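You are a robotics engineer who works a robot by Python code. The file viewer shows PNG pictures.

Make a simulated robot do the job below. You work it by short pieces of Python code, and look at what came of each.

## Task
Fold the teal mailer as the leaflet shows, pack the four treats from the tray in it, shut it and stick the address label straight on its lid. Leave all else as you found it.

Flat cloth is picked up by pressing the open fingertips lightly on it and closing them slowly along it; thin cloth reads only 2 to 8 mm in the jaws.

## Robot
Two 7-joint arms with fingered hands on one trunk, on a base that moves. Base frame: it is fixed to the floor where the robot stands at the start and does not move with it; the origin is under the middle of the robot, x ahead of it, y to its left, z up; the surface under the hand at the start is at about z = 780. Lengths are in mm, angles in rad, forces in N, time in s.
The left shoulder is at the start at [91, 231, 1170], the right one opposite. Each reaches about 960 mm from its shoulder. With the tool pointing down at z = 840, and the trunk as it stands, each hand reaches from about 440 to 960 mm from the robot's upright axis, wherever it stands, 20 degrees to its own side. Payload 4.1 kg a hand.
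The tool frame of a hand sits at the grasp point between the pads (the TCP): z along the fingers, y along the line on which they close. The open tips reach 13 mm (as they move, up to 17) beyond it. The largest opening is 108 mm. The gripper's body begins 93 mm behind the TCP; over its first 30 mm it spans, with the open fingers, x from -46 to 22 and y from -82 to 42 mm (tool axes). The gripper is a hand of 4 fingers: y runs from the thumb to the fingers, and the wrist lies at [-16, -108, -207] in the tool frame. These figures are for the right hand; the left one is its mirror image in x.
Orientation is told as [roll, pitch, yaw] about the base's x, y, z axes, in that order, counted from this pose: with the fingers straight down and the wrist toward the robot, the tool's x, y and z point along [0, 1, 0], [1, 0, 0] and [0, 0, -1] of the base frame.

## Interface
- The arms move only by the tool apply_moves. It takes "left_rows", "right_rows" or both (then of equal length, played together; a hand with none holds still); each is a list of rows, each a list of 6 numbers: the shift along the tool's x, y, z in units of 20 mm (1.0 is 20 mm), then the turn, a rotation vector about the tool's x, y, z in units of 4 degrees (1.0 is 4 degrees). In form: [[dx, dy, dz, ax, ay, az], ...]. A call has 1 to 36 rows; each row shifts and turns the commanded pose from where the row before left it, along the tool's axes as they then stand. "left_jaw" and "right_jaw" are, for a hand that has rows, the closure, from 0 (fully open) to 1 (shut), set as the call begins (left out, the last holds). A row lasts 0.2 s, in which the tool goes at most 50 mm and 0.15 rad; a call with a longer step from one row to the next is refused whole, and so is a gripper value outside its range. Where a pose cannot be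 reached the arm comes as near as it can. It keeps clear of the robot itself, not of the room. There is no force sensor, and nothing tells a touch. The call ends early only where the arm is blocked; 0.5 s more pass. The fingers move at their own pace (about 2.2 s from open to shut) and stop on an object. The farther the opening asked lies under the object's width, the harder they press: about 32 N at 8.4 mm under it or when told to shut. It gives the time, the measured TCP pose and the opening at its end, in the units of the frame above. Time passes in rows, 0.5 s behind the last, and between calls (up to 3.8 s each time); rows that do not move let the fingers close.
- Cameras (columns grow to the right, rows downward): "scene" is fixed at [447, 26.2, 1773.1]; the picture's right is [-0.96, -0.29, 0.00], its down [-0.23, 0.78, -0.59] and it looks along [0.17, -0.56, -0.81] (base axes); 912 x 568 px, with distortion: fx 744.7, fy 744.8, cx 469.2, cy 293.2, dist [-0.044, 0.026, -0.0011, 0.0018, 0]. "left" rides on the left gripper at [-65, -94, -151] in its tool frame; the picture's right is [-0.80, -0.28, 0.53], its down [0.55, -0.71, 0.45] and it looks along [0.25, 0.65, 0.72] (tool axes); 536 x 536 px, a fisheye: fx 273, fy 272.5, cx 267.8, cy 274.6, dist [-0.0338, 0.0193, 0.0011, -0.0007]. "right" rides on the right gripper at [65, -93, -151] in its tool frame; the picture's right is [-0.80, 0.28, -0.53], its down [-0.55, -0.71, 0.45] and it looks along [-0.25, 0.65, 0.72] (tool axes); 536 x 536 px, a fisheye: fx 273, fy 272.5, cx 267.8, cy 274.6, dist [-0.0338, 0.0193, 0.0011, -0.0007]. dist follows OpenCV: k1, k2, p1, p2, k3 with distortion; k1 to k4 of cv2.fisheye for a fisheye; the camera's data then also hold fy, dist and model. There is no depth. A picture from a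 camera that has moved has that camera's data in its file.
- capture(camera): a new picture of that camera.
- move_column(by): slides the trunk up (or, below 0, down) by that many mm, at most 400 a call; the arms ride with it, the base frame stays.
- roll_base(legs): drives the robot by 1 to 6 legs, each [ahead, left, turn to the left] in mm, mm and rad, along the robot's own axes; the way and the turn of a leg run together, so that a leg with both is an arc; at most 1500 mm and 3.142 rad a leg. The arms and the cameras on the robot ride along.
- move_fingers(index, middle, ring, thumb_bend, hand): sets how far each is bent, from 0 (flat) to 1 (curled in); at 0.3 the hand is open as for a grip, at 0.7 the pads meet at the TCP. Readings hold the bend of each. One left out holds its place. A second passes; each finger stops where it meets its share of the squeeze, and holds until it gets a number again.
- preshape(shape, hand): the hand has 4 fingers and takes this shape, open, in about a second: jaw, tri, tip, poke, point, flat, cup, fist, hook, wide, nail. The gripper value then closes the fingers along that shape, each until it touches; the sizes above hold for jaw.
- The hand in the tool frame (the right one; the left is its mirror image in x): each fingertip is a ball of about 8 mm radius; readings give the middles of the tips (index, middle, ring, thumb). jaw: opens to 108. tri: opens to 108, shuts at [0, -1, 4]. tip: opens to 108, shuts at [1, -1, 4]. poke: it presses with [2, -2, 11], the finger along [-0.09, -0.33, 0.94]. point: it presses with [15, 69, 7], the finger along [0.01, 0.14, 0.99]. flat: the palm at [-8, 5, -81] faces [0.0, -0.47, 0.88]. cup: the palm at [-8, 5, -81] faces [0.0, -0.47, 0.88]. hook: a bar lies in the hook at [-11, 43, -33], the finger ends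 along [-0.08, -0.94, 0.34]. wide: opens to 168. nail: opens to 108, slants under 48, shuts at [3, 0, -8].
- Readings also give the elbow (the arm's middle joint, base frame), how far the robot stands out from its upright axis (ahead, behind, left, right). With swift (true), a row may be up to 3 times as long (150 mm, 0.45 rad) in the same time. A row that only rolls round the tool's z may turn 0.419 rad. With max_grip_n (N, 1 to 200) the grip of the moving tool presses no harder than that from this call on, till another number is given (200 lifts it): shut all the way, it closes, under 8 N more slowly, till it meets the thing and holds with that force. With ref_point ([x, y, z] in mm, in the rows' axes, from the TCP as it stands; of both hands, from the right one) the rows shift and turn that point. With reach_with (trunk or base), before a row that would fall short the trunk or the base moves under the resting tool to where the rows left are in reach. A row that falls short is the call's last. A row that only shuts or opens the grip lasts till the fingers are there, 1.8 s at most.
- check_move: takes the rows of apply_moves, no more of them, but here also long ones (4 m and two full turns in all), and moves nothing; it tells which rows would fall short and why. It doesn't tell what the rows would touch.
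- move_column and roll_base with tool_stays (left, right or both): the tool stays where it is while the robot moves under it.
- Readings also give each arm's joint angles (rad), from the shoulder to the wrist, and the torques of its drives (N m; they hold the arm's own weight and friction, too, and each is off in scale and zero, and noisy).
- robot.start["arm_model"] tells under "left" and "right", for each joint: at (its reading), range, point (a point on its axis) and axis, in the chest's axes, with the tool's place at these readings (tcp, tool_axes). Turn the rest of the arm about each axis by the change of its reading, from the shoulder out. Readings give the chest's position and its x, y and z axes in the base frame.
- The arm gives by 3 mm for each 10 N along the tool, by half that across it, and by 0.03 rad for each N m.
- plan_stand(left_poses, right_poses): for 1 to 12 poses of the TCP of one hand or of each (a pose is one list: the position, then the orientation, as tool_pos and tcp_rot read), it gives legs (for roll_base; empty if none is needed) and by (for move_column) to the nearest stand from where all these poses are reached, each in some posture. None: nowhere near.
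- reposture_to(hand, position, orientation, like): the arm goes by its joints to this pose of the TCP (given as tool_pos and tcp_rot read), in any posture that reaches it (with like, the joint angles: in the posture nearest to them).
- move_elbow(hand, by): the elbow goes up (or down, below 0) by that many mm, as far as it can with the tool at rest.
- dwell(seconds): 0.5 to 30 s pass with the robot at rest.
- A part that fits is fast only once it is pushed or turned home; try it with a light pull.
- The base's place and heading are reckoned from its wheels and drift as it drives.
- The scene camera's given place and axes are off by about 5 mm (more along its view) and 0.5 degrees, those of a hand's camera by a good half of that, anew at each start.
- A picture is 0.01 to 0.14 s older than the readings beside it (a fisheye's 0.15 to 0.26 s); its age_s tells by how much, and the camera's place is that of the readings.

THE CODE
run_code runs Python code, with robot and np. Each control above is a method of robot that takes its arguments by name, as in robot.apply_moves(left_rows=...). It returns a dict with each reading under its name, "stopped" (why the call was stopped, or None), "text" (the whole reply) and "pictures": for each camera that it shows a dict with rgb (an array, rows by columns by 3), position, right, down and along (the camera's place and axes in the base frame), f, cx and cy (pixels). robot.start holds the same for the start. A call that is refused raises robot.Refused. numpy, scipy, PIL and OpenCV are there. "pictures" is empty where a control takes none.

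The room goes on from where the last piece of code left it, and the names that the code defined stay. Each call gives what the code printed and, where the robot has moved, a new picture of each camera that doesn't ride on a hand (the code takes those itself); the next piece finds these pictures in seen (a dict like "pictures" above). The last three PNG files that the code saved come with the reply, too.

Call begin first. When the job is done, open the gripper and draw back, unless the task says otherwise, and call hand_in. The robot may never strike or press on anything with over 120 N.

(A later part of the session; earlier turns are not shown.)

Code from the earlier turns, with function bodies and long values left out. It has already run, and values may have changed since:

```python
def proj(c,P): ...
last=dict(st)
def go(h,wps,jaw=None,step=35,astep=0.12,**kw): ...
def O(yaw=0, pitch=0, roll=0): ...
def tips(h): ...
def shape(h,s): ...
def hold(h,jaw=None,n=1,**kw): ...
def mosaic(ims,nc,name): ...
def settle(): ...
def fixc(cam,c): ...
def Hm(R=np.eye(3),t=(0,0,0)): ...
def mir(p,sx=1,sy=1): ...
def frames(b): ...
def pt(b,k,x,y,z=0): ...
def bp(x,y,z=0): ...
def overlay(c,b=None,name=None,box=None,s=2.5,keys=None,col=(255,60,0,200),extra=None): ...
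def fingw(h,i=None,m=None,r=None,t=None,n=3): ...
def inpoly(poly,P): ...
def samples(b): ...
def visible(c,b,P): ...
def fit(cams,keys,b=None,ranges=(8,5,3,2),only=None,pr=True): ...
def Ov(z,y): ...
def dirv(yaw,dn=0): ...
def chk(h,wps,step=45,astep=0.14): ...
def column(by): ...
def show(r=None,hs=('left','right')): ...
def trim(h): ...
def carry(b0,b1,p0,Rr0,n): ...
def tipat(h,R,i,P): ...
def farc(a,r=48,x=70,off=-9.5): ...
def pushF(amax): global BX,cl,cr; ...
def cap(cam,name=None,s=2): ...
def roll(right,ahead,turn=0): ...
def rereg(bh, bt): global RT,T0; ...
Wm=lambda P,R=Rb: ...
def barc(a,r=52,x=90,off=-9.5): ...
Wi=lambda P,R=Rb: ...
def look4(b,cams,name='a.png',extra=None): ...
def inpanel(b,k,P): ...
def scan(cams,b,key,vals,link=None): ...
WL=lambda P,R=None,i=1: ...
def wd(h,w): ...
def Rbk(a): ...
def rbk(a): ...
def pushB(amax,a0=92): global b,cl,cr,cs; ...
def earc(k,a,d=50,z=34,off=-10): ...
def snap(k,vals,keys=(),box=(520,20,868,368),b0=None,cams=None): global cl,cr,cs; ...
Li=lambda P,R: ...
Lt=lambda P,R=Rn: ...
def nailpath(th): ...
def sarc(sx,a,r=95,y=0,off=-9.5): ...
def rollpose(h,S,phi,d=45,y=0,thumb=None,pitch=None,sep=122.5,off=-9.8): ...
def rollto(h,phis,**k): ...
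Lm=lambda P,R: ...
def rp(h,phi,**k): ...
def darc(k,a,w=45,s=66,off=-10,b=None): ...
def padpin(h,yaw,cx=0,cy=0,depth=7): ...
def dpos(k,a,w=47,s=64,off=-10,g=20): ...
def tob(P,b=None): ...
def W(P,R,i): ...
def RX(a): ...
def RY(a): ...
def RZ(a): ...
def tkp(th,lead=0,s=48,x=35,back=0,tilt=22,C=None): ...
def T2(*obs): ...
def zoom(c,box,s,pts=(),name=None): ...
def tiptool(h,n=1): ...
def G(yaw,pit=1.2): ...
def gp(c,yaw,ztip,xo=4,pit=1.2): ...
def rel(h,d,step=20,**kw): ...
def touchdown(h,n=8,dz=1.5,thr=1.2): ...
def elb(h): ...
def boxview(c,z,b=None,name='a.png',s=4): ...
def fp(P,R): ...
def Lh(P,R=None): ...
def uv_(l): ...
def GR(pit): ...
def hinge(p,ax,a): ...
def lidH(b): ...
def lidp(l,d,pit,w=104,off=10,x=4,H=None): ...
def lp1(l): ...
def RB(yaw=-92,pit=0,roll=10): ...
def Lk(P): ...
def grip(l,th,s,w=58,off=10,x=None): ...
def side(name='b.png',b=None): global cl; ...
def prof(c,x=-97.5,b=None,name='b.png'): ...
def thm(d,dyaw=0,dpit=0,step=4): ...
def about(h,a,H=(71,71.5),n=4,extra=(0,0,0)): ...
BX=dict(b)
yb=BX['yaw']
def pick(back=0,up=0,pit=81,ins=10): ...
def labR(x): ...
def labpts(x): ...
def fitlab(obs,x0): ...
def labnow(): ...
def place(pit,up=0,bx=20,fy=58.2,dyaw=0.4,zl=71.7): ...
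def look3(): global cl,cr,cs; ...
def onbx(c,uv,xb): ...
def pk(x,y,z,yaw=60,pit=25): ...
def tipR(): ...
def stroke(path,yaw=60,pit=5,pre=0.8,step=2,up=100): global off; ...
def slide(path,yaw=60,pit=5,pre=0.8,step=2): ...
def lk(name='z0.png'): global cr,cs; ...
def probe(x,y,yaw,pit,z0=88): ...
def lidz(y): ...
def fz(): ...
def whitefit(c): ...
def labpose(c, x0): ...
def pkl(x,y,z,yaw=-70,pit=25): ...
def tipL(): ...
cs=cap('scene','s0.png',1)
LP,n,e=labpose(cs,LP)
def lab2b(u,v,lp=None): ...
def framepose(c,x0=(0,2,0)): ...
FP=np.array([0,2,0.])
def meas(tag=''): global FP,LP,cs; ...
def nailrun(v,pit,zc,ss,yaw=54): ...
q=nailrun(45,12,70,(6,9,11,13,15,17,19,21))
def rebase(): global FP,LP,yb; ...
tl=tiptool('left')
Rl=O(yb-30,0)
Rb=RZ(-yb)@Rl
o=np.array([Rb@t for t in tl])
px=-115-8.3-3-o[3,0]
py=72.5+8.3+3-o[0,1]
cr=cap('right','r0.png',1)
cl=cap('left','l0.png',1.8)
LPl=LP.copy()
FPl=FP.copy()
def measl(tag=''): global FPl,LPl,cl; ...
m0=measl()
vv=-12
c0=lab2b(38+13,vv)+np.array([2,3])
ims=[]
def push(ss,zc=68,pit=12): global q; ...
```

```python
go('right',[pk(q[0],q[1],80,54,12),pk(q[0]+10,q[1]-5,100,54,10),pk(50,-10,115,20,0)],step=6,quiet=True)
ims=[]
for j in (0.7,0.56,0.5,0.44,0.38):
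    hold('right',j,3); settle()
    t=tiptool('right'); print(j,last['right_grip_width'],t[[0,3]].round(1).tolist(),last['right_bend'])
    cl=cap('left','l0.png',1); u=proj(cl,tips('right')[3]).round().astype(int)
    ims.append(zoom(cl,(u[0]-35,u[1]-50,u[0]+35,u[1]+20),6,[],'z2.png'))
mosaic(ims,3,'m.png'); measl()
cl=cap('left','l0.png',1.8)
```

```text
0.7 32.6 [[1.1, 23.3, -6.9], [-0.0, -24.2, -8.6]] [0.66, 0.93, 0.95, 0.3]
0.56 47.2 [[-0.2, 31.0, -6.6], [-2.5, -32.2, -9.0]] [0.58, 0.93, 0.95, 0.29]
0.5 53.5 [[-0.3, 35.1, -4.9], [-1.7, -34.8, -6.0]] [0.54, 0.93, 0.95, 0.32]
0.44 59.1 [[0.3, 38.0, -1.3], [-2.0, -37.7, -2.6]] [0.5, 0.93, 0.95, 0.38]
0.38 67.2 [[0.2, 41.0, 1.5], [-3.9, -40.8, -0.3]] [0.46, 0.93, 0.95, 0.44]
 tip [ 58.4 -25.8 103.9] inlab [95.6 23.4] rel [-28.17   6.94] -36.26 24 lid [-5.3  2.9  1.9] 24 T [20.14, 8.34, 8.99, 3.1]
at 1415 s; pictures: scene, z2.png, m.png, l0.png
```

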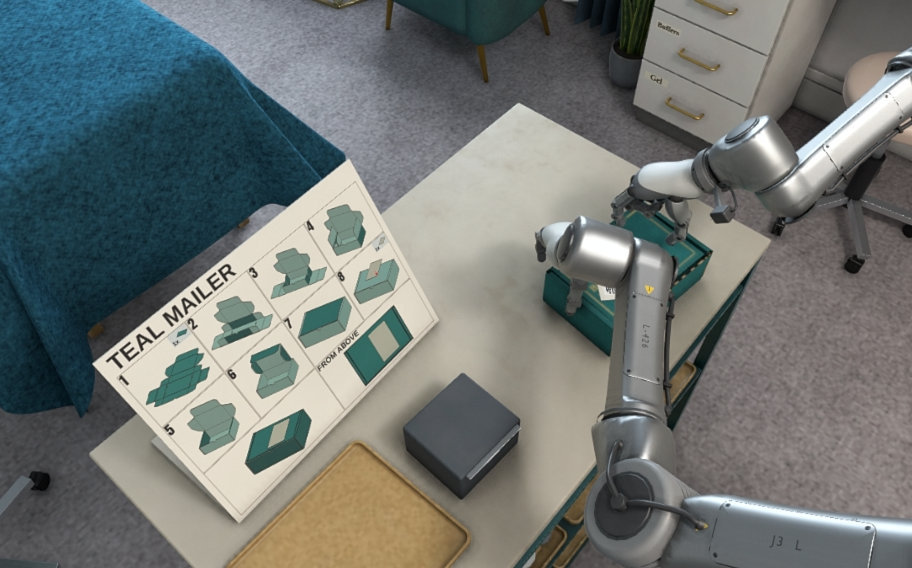

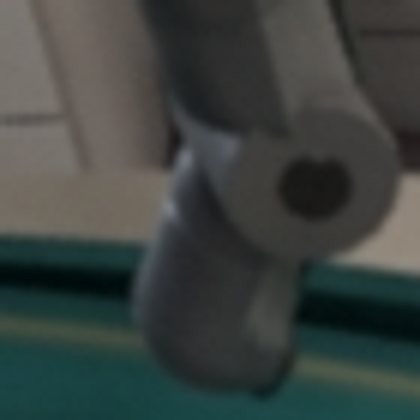

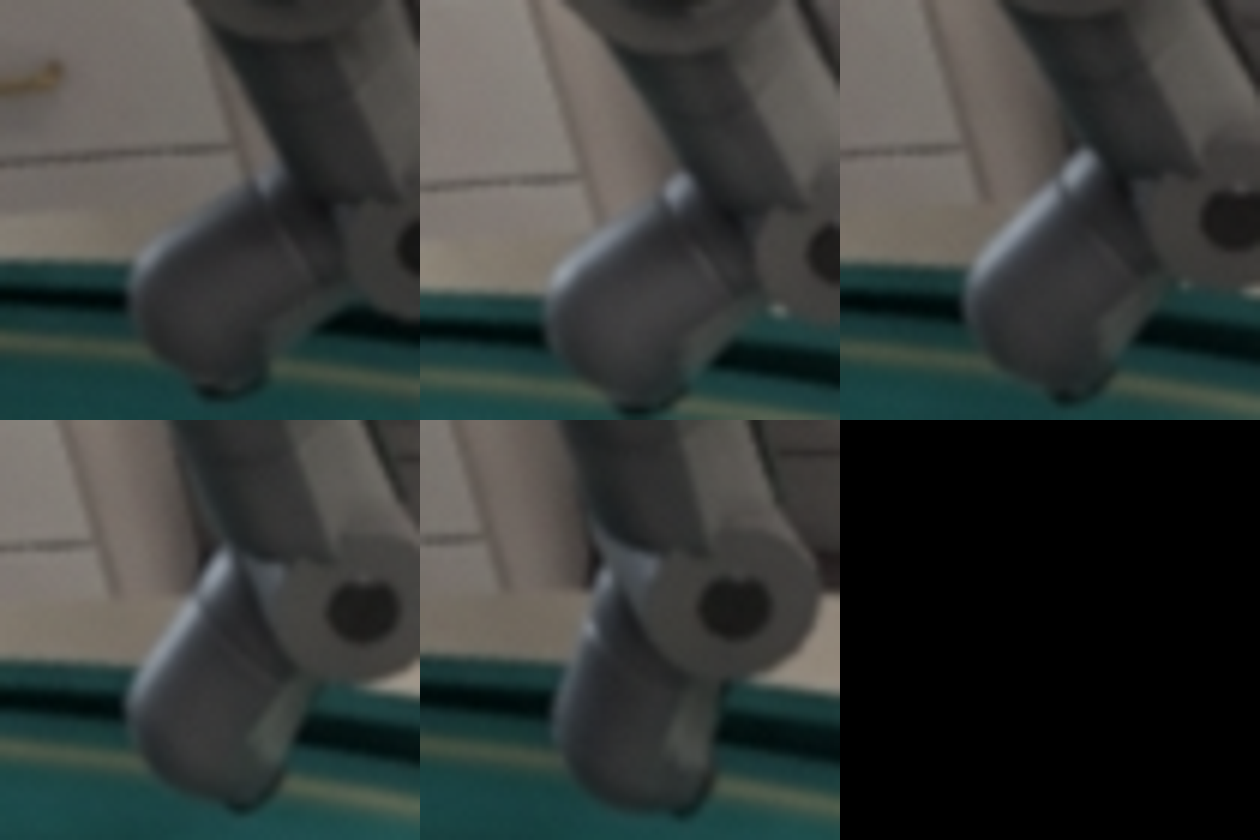

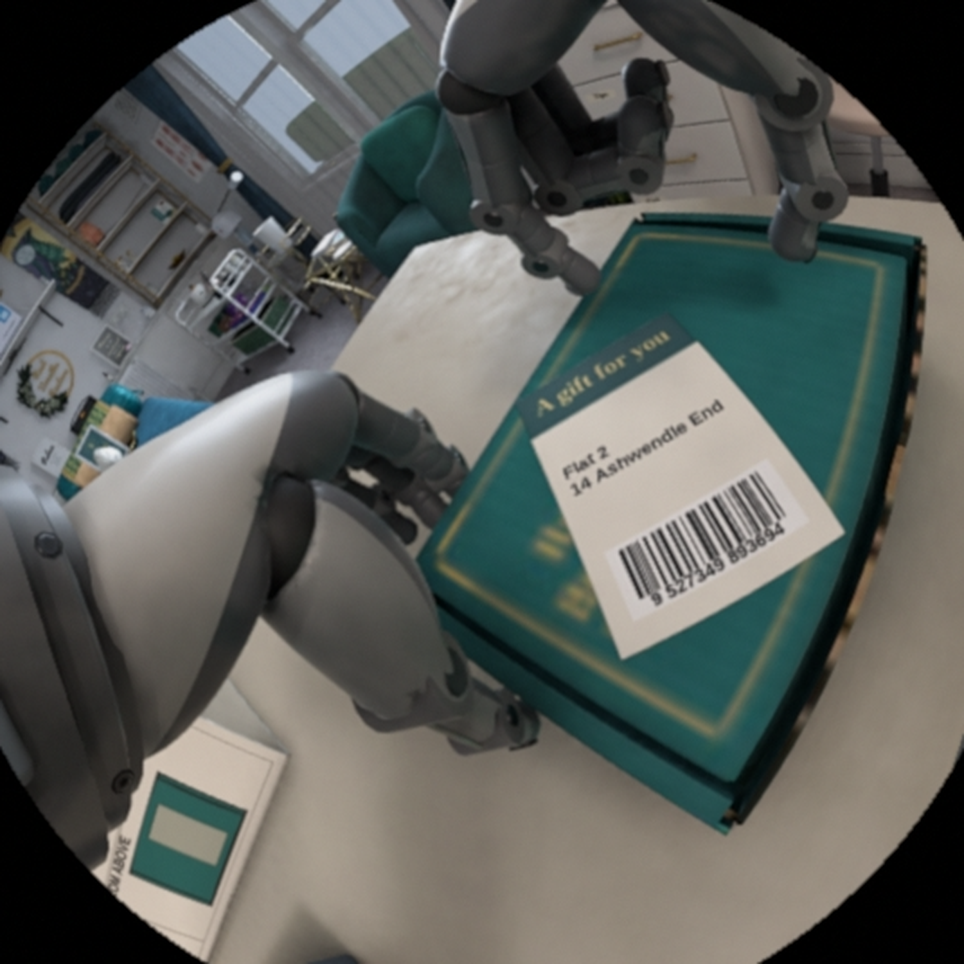

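```python
hold('right',0.42,3); settle()
r=robot.move_fingers(index=0.95,hand='right'); settle()
TR=tiptool('right')[3].copy(); print(TR)
LPl=np.array([-24.5,3,-36]); FPl=np.array([-1,3,0.])
for i in range(3): m0=measl()
LP=LPl+np.array([1,1,0])
vv=22; c0=lab2b(38+12,vv)+np.array([2,3]); print(c0)
go('right',[pk(c0[0]+15,c0[1],110,54,6),pk(c0[0],c0[1],100,54,6),pk(c0[0],c0[1],85,54,6)],step=10,quiet=True); measl('above')
go('right',[pk(c0[0],c0[1],69,54,6)],step=2,quiet=True); measl('down')
ims=[]
push((6,10,13,16,19,22),zc=69,pit=6)
```

```text
[ -4.3 -40.   -2.1]
 tip [ 58.5 -25.  105.7] inlab [82.8 24.2] rel [-23.72  -0.35] -36.24 44 lid [0.2 3.  1.9] 42 T [20.17, 8.69, 8.87, 2.86]
 tip [ 58.5 -25.  105.7] inlab [82.8 24.2] rel [-23.73  -0.34] -36.24 44 lid [0.2 3.  1.9] 43 T [20.17, 8.69, 8.87, 2.86]
 tip [ 58.5 -25.  105.7] inlab [82.8 24.2] rel [-23.72  -0.33] -36.25 44 lid [0.2 3.  1.9] 43 T [20.17, 8.69, 8.87, 2.86]
[33.18241982 -4.19494741]
above tip [30.8 -6.8 82. ] inlab [49.9 23.5] rel [-23.91  -0.48] -36.24 44 lid [0.1 3.2 1.9] 32 T [20.32, 8.72, 9.01, 2.24]
down tip [32.8 -5.8 78.8] inlab [51.2 26. ] rel [-23.65  -0.35] -36.18 44 lid [-0.5  2.7  1.7] 31 T [9.32, 5.15, -0.49, 0.23]
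6 tip [32.1 -6.1 80.8] inlab [51.1 25.4] rel [-23.71  -0.43] -36.15 44 lid [-0.7  3.   1.7] 33 T [10.34, 3.95, 0.51, 1.01]
10 tip [30.9 -4.1 80.5] inlab [49.9 24.7] rel [-23.72  -0.39] -36.13 44 lid [-0.5  4.9  1.7] 33 T [10.97, 3.56, 0.92, 1.01]
13 tip [30.7 -2.6 79.2] inlab [49.3 25.7] rel [-23.69  -0.41] -36.13 44 lid [-0.9  5.2  1.7] 32 T [11.76, 3.7, 1.22, 0.74]
16 tip [31.5 -3.2 79.2] inlab [50.8 24.9] rel [-23.73  -0.44] -36.13 44 lid [-0.8  6.1  1.7] 33 T [9.87, 2.9, -0.13, 1.41]
19 tip [31.4 -2.2 78.5] inlab [50.5 24.6] rel [-24.79  -0.98] -36.22 44 lid [0.5 7.7 2. ] 29 T [11.73, 3.37, 1.2, 0.68]
22 tip [28.8 -1.4 78.8] inlab [48.  23.7] rel [-24.71  -0.93] -36.16 44 lid [0.5 7.8 2. ] 30 T [11.8, 3.15, 1.48, 0.28]
at 1430 s; pictures: scene, l0.png, z2.png, m.png
```

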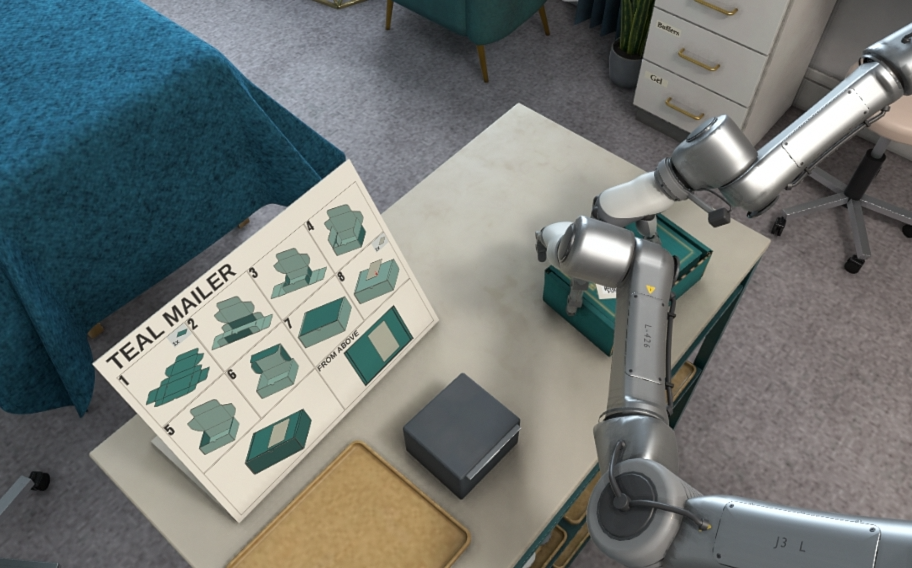

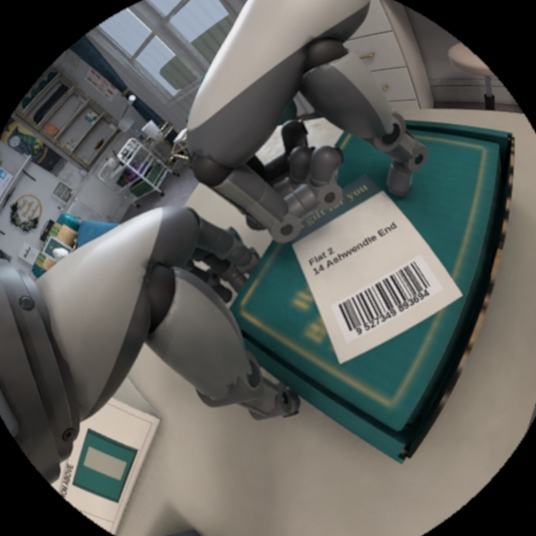

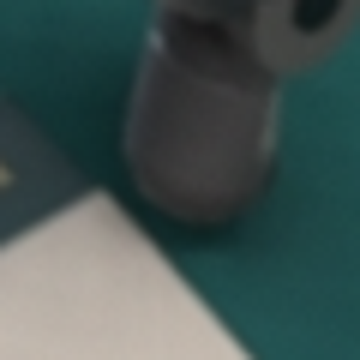

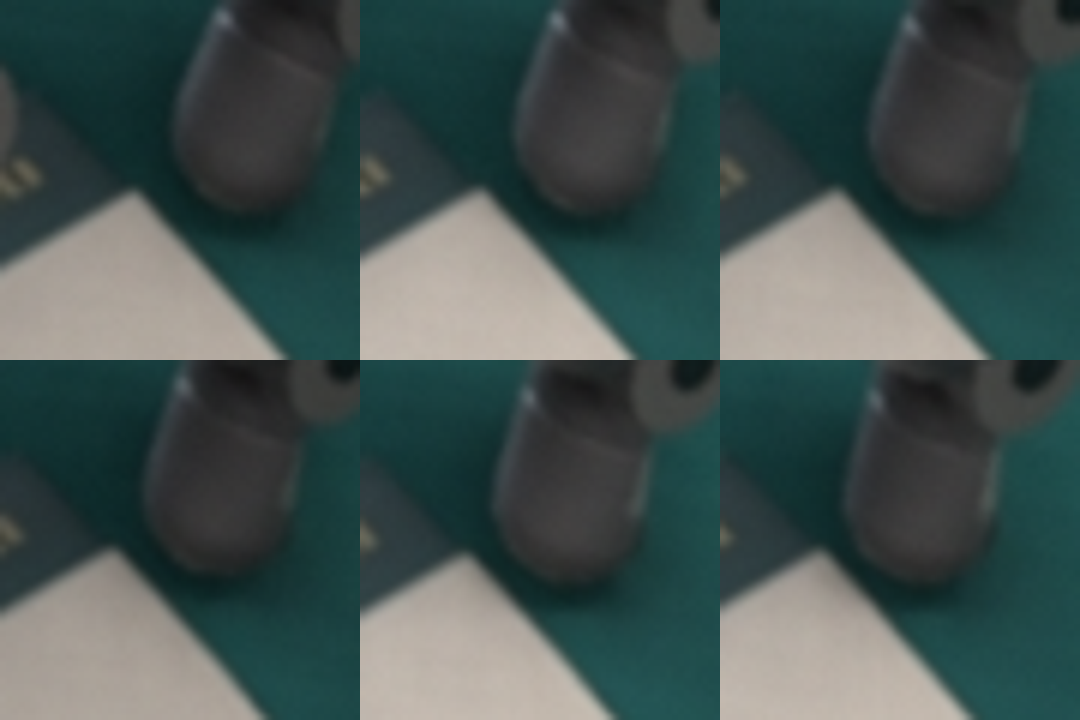

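```python
q=c0+8*np.array([-0.806,0.592])
go('right',[pk(q[0],q[1],74,54,6),pk(c0[0],c0[1],84,54,6),pk(c0[0]+10,c0[1],125,54,6)],step=3,quiet=True)
shape('right','tri'); hold('right',1.0,6,max_grip_n=32); settle()
print(tiptool('right').round(1).tolist())
TR=np.array([0,0,3.5])
LPl=np.array([-24.5,3,-35]); FPl=np.array([0,3,1.5])
for i in range(3): m0=measl()
go('right',[pk(8,8,110,70,3),pk(8,8,86,70,3)],step=8,quiet=True); measl('above')
for z in (72,64,58):
    go('right',[pk(8,8,z,70,3)],step=2,quiet=True); measl(z); print(tipR().round(1))
cl=cap('left','l0.png',1.8)
```

```text
[[11.8, 5.9, 5.1], [-10.8, -11.7, -5.0], [-27.1, -4.9, -69.5], [3.9, 6.7, -2.2]]
 tip [ -0.3  14.3 125.3] inlab [13.3 18.9] rel [-23.75  -0.17] -36.34 44 lid [1.8 7.2 2. ] 38 T [21.0, 8.76, 9.17, 2.3]
 tip [ -0.3  14.3 125.3] inlab [13.3 18.9] rel [-23.75  -0.14] -36.33 44 lid [1.8 7.2 2. ] 39 T [21.0, 8.76, 9.17, 2.3]
 tip [ -0.3  14.3 125.3] inlab [13.3 18.9] rel [-23.75  -0.15] -36.33 44 lid [1.8 7.2 2. ] 39 T [21.0, 8.76, 9.17, 2.3]
above tip [ 3.   4.1 88.7] inlab [22.  11.7] rel [-23.41   0.37] -36.2 38 lid [1.6 7.2 1.9] 38 T [22.8, 7.65, 8.65, 0.71]
72 tip [-3.2  7.4 85.8] inlab [15.5 13.8] rel [-24.15  -0.46] -36.15 39 lid [0.3 6.  1.9] 35 T [10.93, 7.27, -1.62, -1.4]
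[ 6.   7.3 79.1]
64 tip [-9.8  8.5 87.4] inlab [ 9.3 10.4] rel [-23.53  -0.11] -36.19 39 lid [0.2 6.  1.8] 36 T [2.72, 4.52, -7.89, 1.01]
[ 1.5  9.1 78.5]
58 tip [-9.9  5.3 85.3] inlab [10.2  8.6] rel [-23.78  -0.14] -36.14 39 lid [0.7 4.9 1.8] 36 T [-1.53, 2.98, -10.93, -1.64]
[ 2.7  6.8 77.8]
at 1453 s; pictures: scene, l0.png
```

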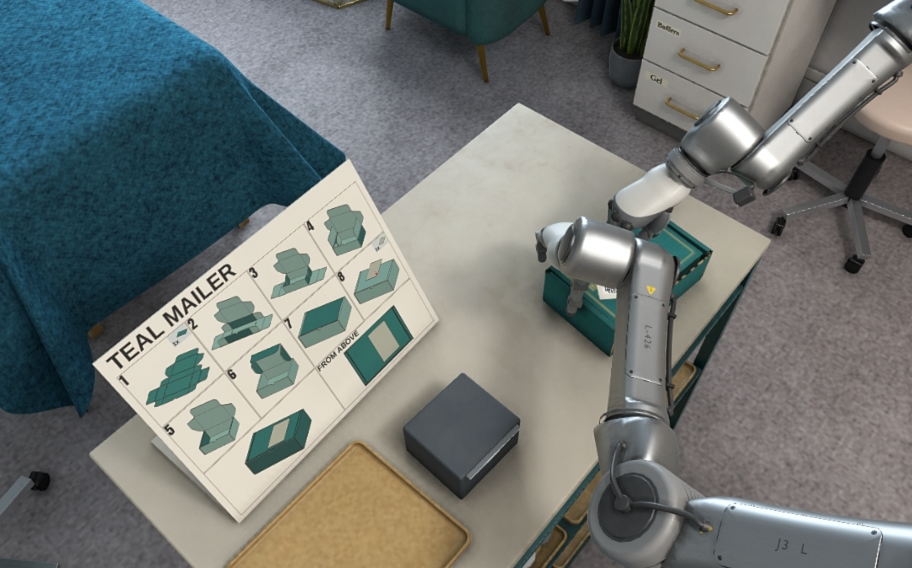

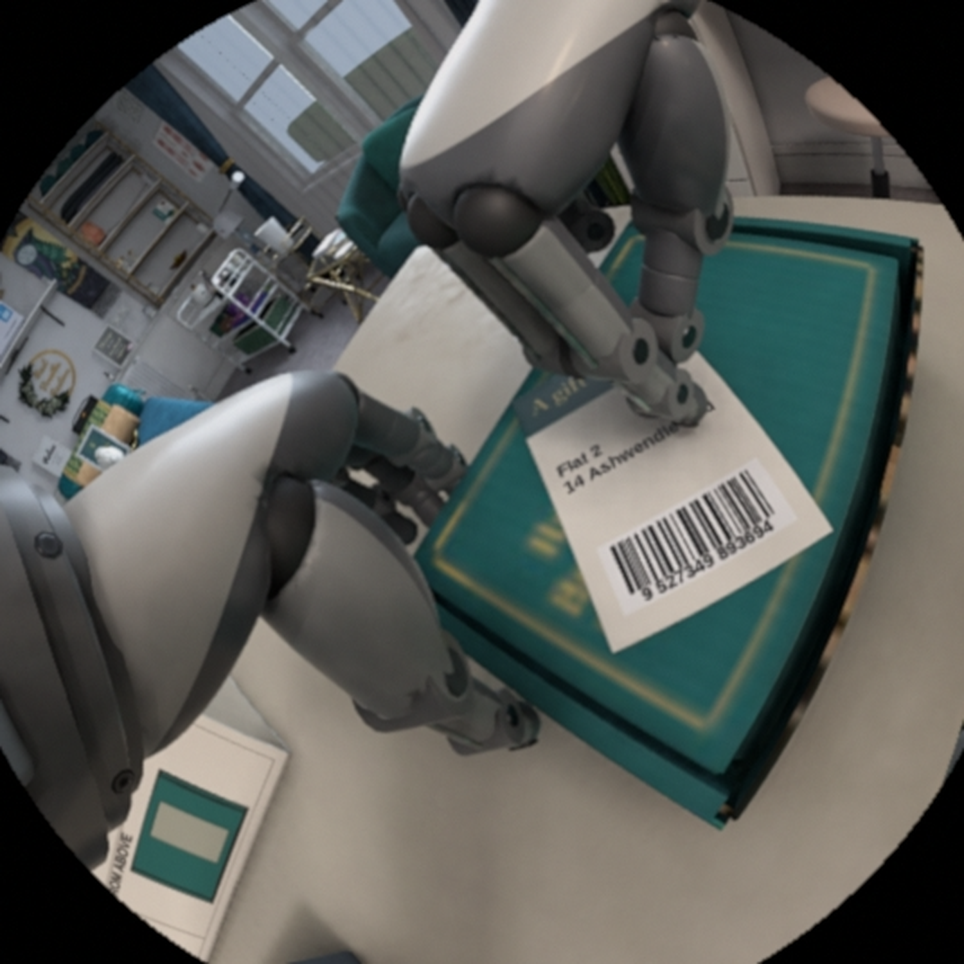

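```python
for (x,y) in ((2,0),(-6,-6),(-16,-10)):
    go('right',[pk(x,y,60,70,3)],step=3,quiet=True); measl((x,y)); measl(); print(tipR().round(1),tiptool('right')[0].round(1))
t=tipR()
go('right',[pk(t[0],t[1],74,70,3),pk(t[0],t[1],95,70,3),pk(60,0,140,60,10)],step=4,quiet=True)
hold('right',0.6,4)
for i in range(3): measl()
cl=cap('left','l0.png',1.8)
```

```text
(2, 0) tip [-13.4  -1.2  84.3] inlab [6.6 6.8] rel [-23.56  -7.31] -35.91 37 lid [0.6 4.8 1.6] 13 T [0.21, 1.86, -8.65, 1.43]
 tip [-13.4  -1.2  84.3] inlab [6.7 6.8] rel [-23.57  -7.31] -35.91 37 lid [0.6 4.8 1.6] 13 T [0.21, 1.86, -8.65, 1.43]
[-0.7  0.2 76.8] [11.2  0.3  2.1]
(-6, -6) tip [-18.8  -3.7  82.8] inlab [3.5 0.9] rel [-23.58  -6.6 ] -36.35 36 lid [1.1 4.9 1.8] 12 T [-0.64, -3.3, -7.58, 5.41]
 tip [-18.8  -3.7  82.8] inlab [3.5 0.9] rel [-23.58  -6.6 ] -36.36 36 lid [1.1 4.9 1.8] 12 T [-0.64, -3.3, -7.58, 5.41]
[-6.1 -2.3 75.5] [ 9.9 -1.6  0.1]
(-16, -10) tip [-24.8  -9.6  83.1] inlab [ 2.3 -7.6] rel [-23.49  -6.26] -36.3 32 lid [0.9 4.9 1.6] 12 T [2.94, -5.37, -4.73, 5.82]
 tip [-24.8  -9.6  83.1] inlab [ 2.3 -7.6] rel [-23.48  -6.25] -36.3 32 lid [0.9 4.9 1.6] 12 T [2.94, -5.37, -4.73, 5.82]
[-12.8  -8.7  75. ] [ 9.4 -4.4 -0.7]
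 tip [ 85.6 -15.8 131.2] inlab [97.  50.8] rel [-23.43  -7.06] -36.14 44 lid [0.1 4.8 1.8] 17 T [18.68, 9.36, 8.92, 2.23]
 tip [ 85.6 -15.8 131.2] inlab [97.  50.8] rel [-23.44  -7.06] -36.15 44 lid [0.1 4.8 1.8] 17 T [18.68, 9.36, 8.92, 2.23]
 tip [ 85.6 -15.8 131.2] inlab [97.  50.8] rel [-23.45  -7.06] -36.14 44 lid [0.1 4.8 1.8] 17 T [18.68, 9.36, 8.92, 2.23]
at 1467 s; pictures: scene, l0.png
```

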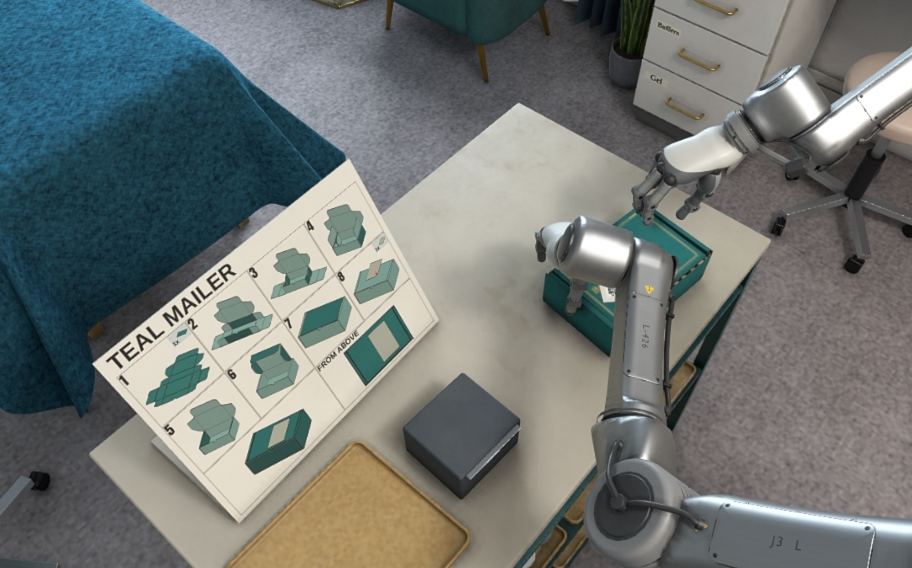

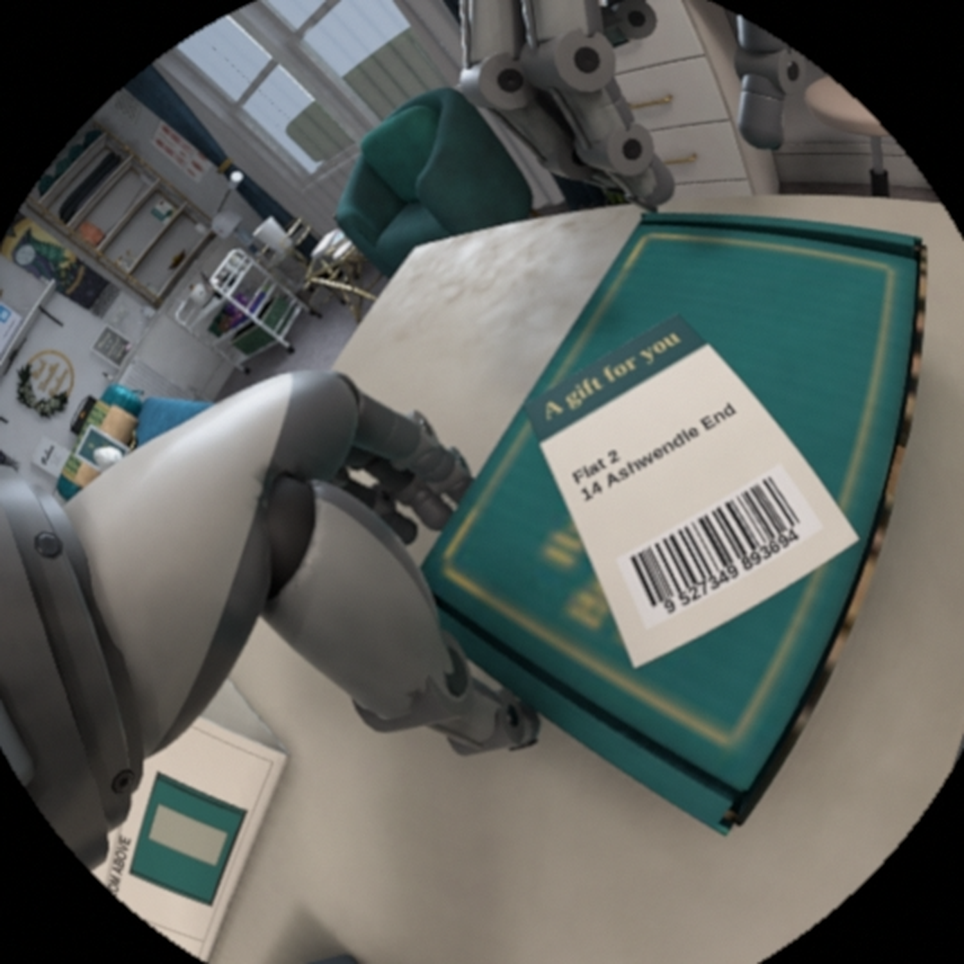

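```python
go('left',[(bp(px-3,py+3,60),Rl),(bp(px-3,py+3,125),Rl),(bp(-190,30,160),O(yb-55,25))],step=8,quiet=True)
LP=np.array([-23,-2,-34.5]); FP=np.array([0,-1,1.8])
for i in range(3): meas()
rebase(); meas()
# put the right camera in the plane of the back wall, close to the corner
Rr=O(yb+90,10); campos=bp(45,72.5,150); pr=campos-Rr@np.array([65,-93,-151.])
print(tob(pr,BX))
v=boxview(cs,70,BX,'z0.png',4)
```

```text
tip [ 57.6  -3.  137.6] inlab [66.3 45.5] label rel lid [-23.62  -0.45] -36.2 44 lid [ 0.76 -1.75  1.66] 44
 tip [ 57.6  -3.  137.6] inlab [66.4 45.5] label rel lid [-23.62  -0.44] -36.19 44 lid [ 0.76 -1.75  1.66] 44
 tip [ 57.6  -3.  137.6] inlab [66.4 45.5] label rel lid [-23.62  -0.46] -36.2 44 lid [ 0.76 -1.74  1.66] 44
 tip [ 56.8  -1.5 137.6] inlab [66.4 45.6] label rel lid [-23.63  -0.46] -36.22 44 lid [-0.08  1.36  0.02] 44
[-72.80799586 137.5         17.44330982]
at 1472 s; pictures: scene, s0.png, z0.png
```

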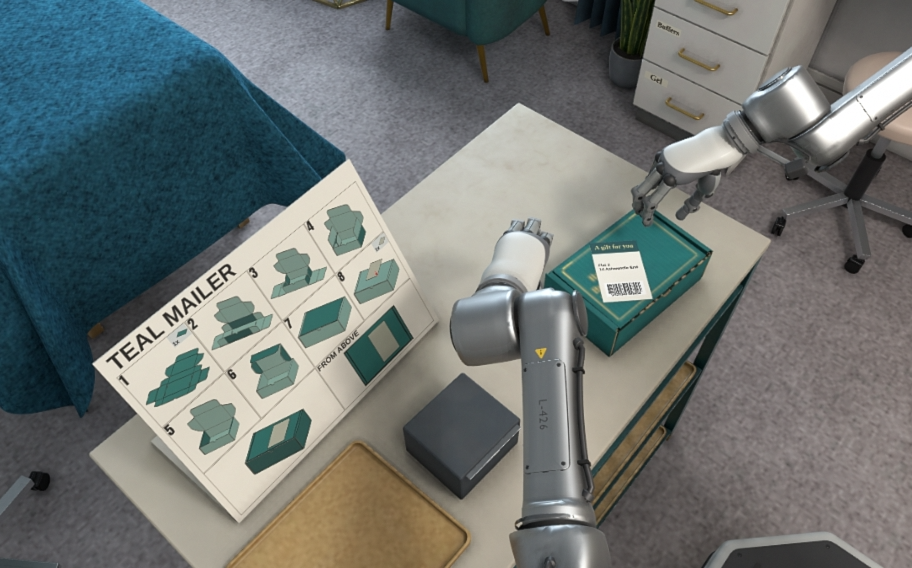

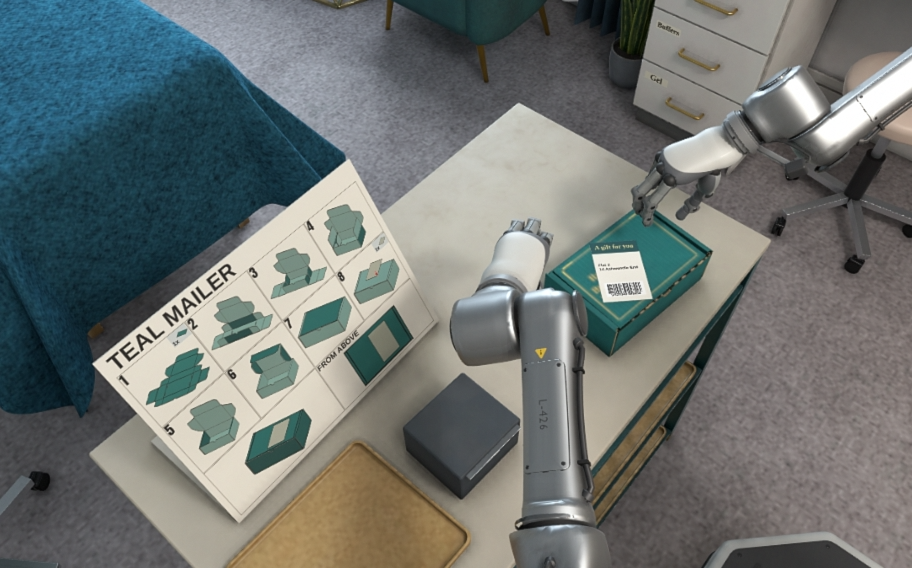

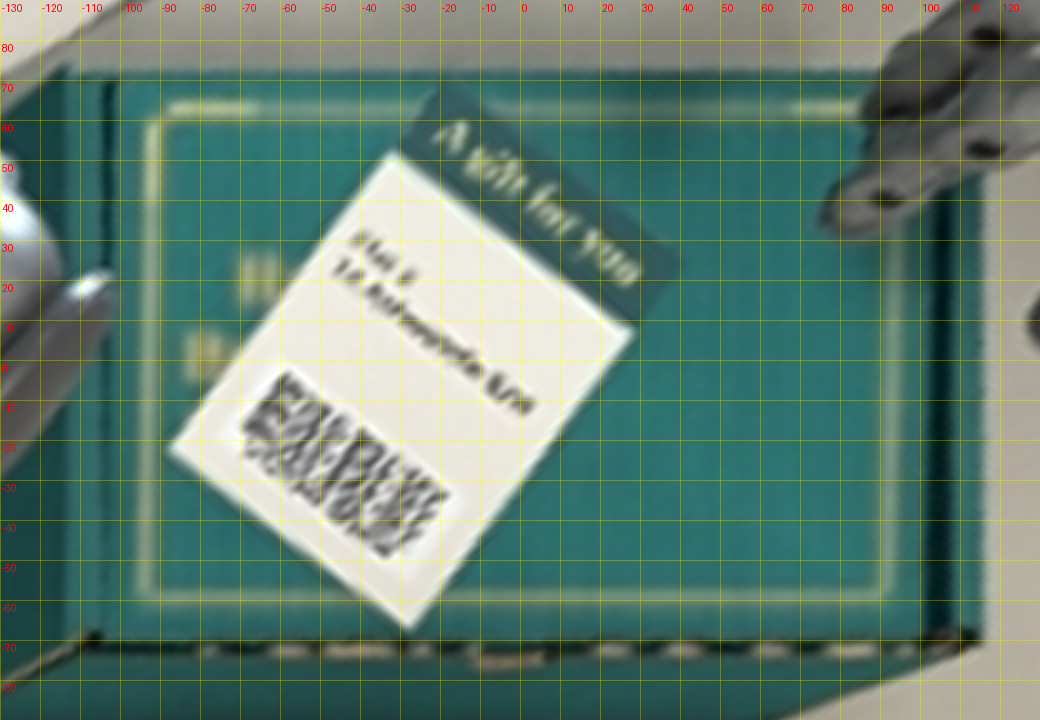

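```python
Rr=O(yb+75,12); campos=bp(60,76,190); pr=campos-Rr@np.array([65,-93,-151.]); print(tob(pr,BX).round())
w=[(pr+np.array([30,-40,75]),Rr),(pr+np.array([0,0,50]),Rr),(pr,Rr)]
r=chk('right',w)
if 'every row' in r['text']:
    go('right',w,step=15)
    cr=cap('right','r0.png',1.8)
    P=bp(*lab2b(-38,57),72.3); u=proj(cr,P).round().astype(int)
    zoom(cr,(u[0]-35,u[1]-35,u[0]+35,u[1]+35),14,[P],'z1.png')
```

```text
[-41. 170.  62.]
8 every row is in reach
right fingertips at the last pose, as now bent (base frame): [[594.0, -764.0, 841.0], [607.0, -778.0, 841.0], [583.0, -824.0, 898.0], [560.0, -812.0, 831.0]]
right: pos [713.5 303.5 840.2] err [-2.  -0.2 -3.4] [ 0.2 -0.2 -0. ] w 41.1 q [ 1.22  0.36 -2.29  0.42  0.52  0.81  1.24]
at 1477 s; pictures: scene, r0.png, z1.png
```

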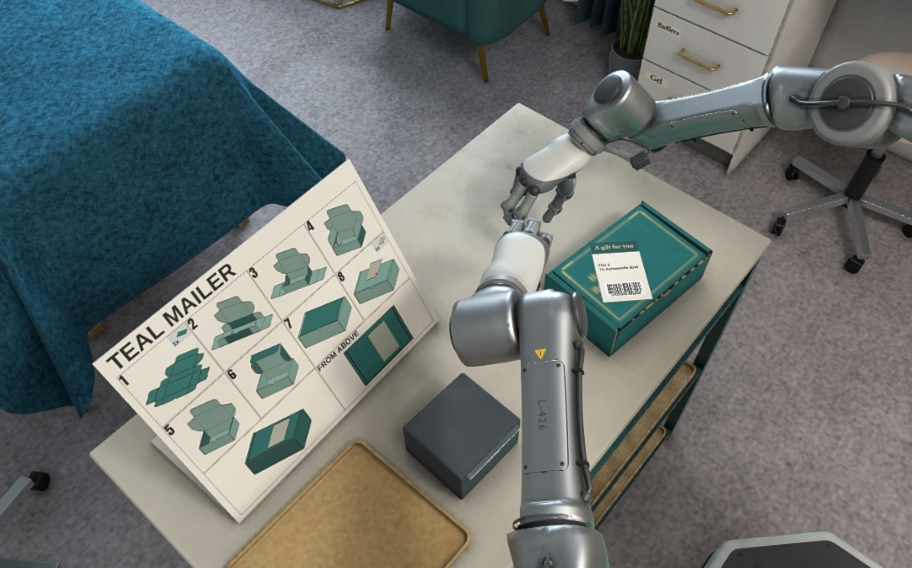

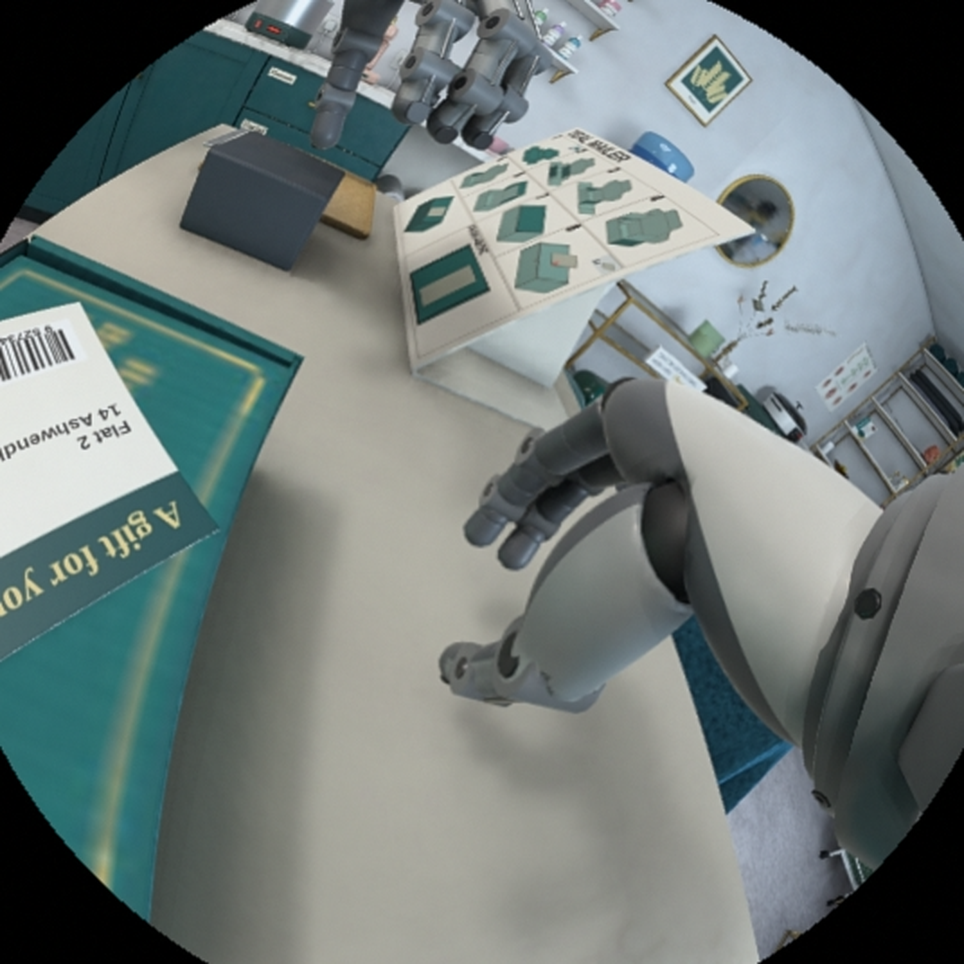

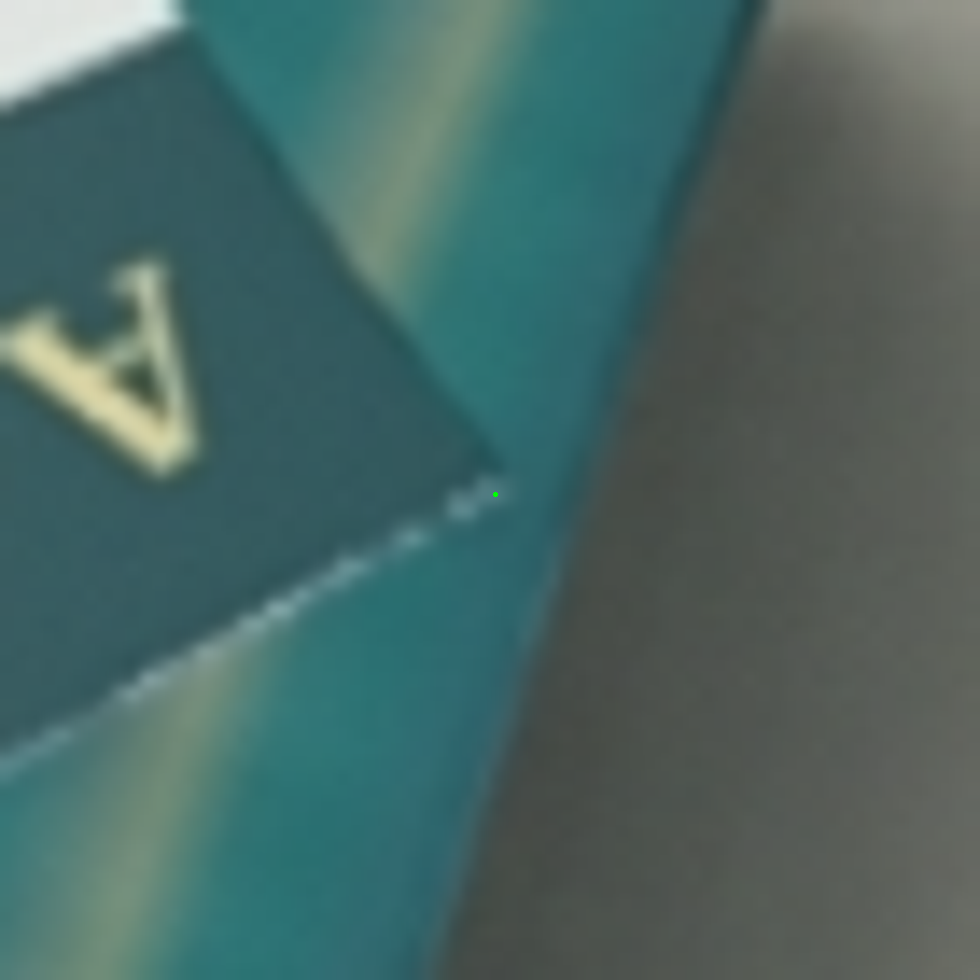

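```python
go('right',[(pr+np.array([30,-30,75]),Rr),(bp(50,30,140),O(yb+30,5))],step=20,quiet=True)
shape('right','nail'); hold('right',0.75,5,max_grip_n=25); settle()
tt=tiptool('right'); print(tt[[0,3]].round(1)); TR=np.array([1.5,0,-8.0])
shape('left','poke')
go('left',[pkl(-110,-30,130,-70,32),pkl(-85,-50,100,-70,32),pkl(-85,-50,84,-70,32)],step=12,quiet=True)
go('left',[pkl(-85,-50,70,-70,32)],step=2,quiet=True); print(tipL().round(1))
cc=lab2b(38-5.5,57-5.5); print(cc)
go('right',[pk(cc[0]+2,cc[1]+2,105,9,3),pk(cc[0]+2,cc[1]+2,88,9,3)],step=8,quiet=True)
e=tipR()[:2]-cc; print(e.round(1)); c1=cc+2-0.8*e
go('right',[pk(c1[0],c1[1],82,9,3),pk(c1[0],c1[1],73,9,3)],step=2,quiet=True)
print([tob(t,BX).round(1) for t in tips('right')[[0,3]]], last['right_joint torques'][:4])
def cornerlook():
    global cl,cr
    cl=cap('left','l0.png',1); cr=cap('right','r0.png',1); P=bp(cc[0],cc[1],74)
    u=proj(cl,P).round().astype(int); a=zoom(cl,(u[0]-50,u[1]-50,u[0]+50,u[1]+50),6,[],'z2.png')
    u=proj(cr,P).round().astype(int); c=zoom(cr,(u[0]-50,u[1]-50,u[0]+50,u[1]+50),6,[],'z1.png')
    return [a,c]
ims=cornerlook(); mosaic(ims,2,'m.png')
```

```text
[[  0.2  21.   -6.8]
 [  0.3 -21.6  -8.9]]
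[-86.1 -51.7  73.8]
[32.92796278 23.25848711]
[ 0.1 -0.3]
[array([30.4, 44.3, 78.6]), array([38.4,  1.9, 77.4])] [12.74, 4.7, 2.85, 2.22]
at 1496 s; pictures: scene, z2.png, z1.png, m.png
```

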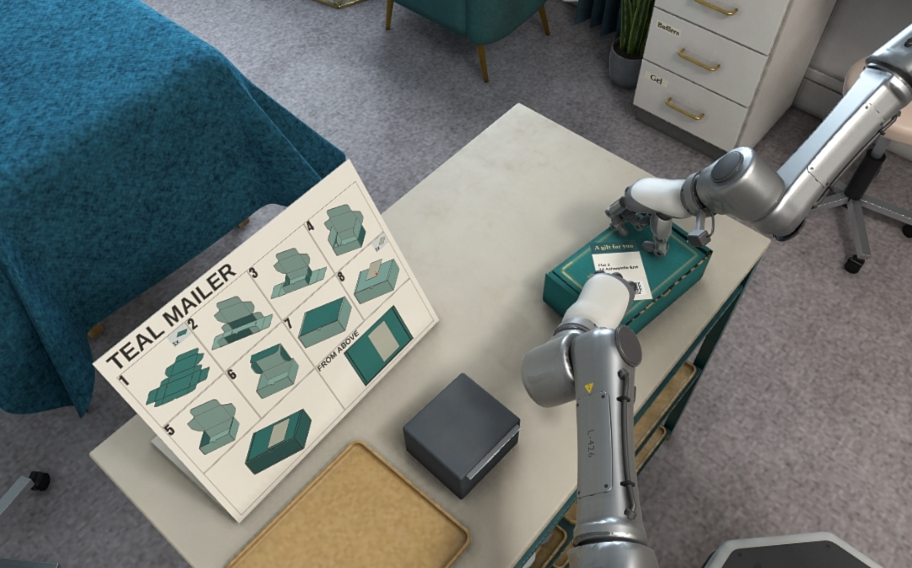

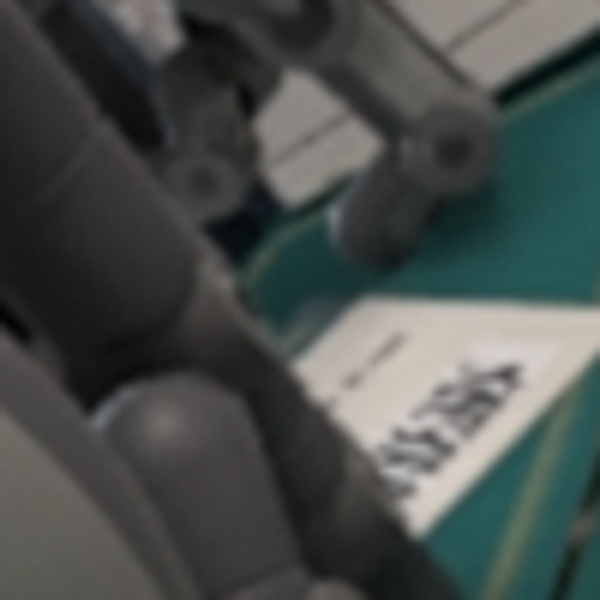

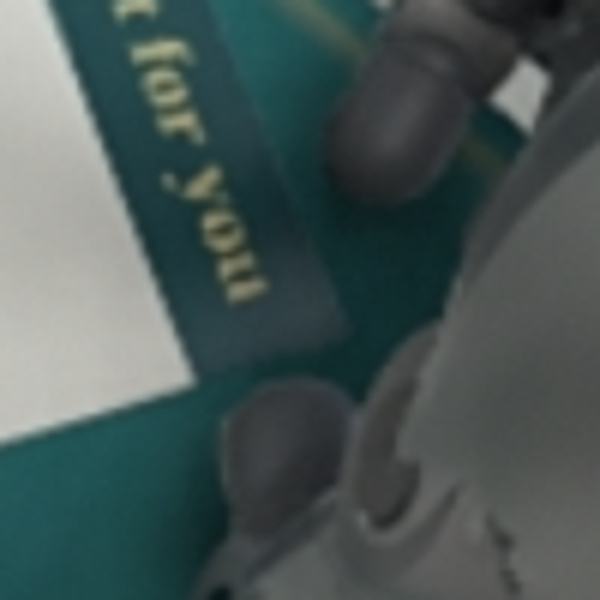

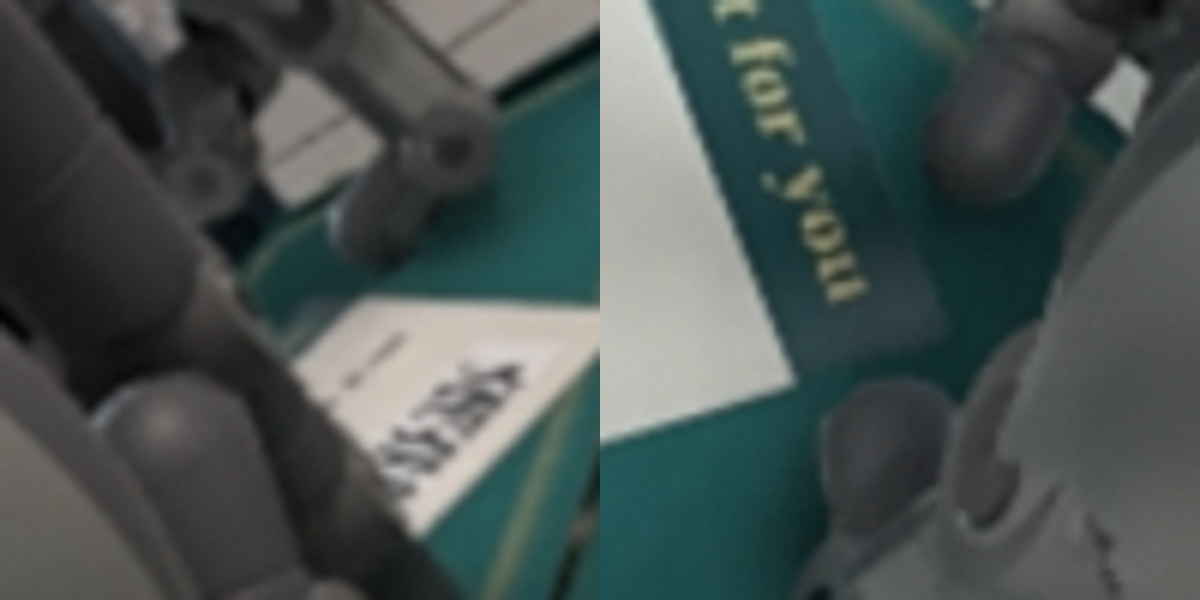

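```python
c1=c1+np.array([-2.5,-0.3])
go('right',[pk(c1[0],c1[1],72,9,3)],step=1,quiet=True)
ims=[]
for j,n in ((0.88,10),(1.0,15)):
    hold('right',j,5,max_grip_n=n); settle()
    print(j,last['right_grip_width'],[tob(t,BX).round(1) for t in tips('right')[[0,3]]]); ims+=cornerlook()
for z in (78,81,85):
    go('right',[pk(c1[0],c1[1],z,9,3)],step=1,quiet=True)
    print(z,last['right_grip_width'],tipR().round(1),last['right_joint torques'][:4])
ims+=cornerlook(); mosaic(ims,2,'m.png')
```

```text
0.88 23.2 [array([30.2, 37.7, 78.7]), array([36.2,  7. , 77.1])]
1.0 22.3 [array([30.5, 37.6, 79. ]), array([37.7,  6.5, 78.4])]
78 3.4 [30.  22.9 77.3] [18.82, 8.19, 6.4, 1.84]
81 0.0 [32.1 22.  79.2] [20.48, 7.66, 7.07, 2.33]
85 0.0 [30.9 21.2 81.6] [21.72, 7.56, 8.14, 2.09]
at 1506 s; pictures: scene, z2.png, z1.png, m.png
```

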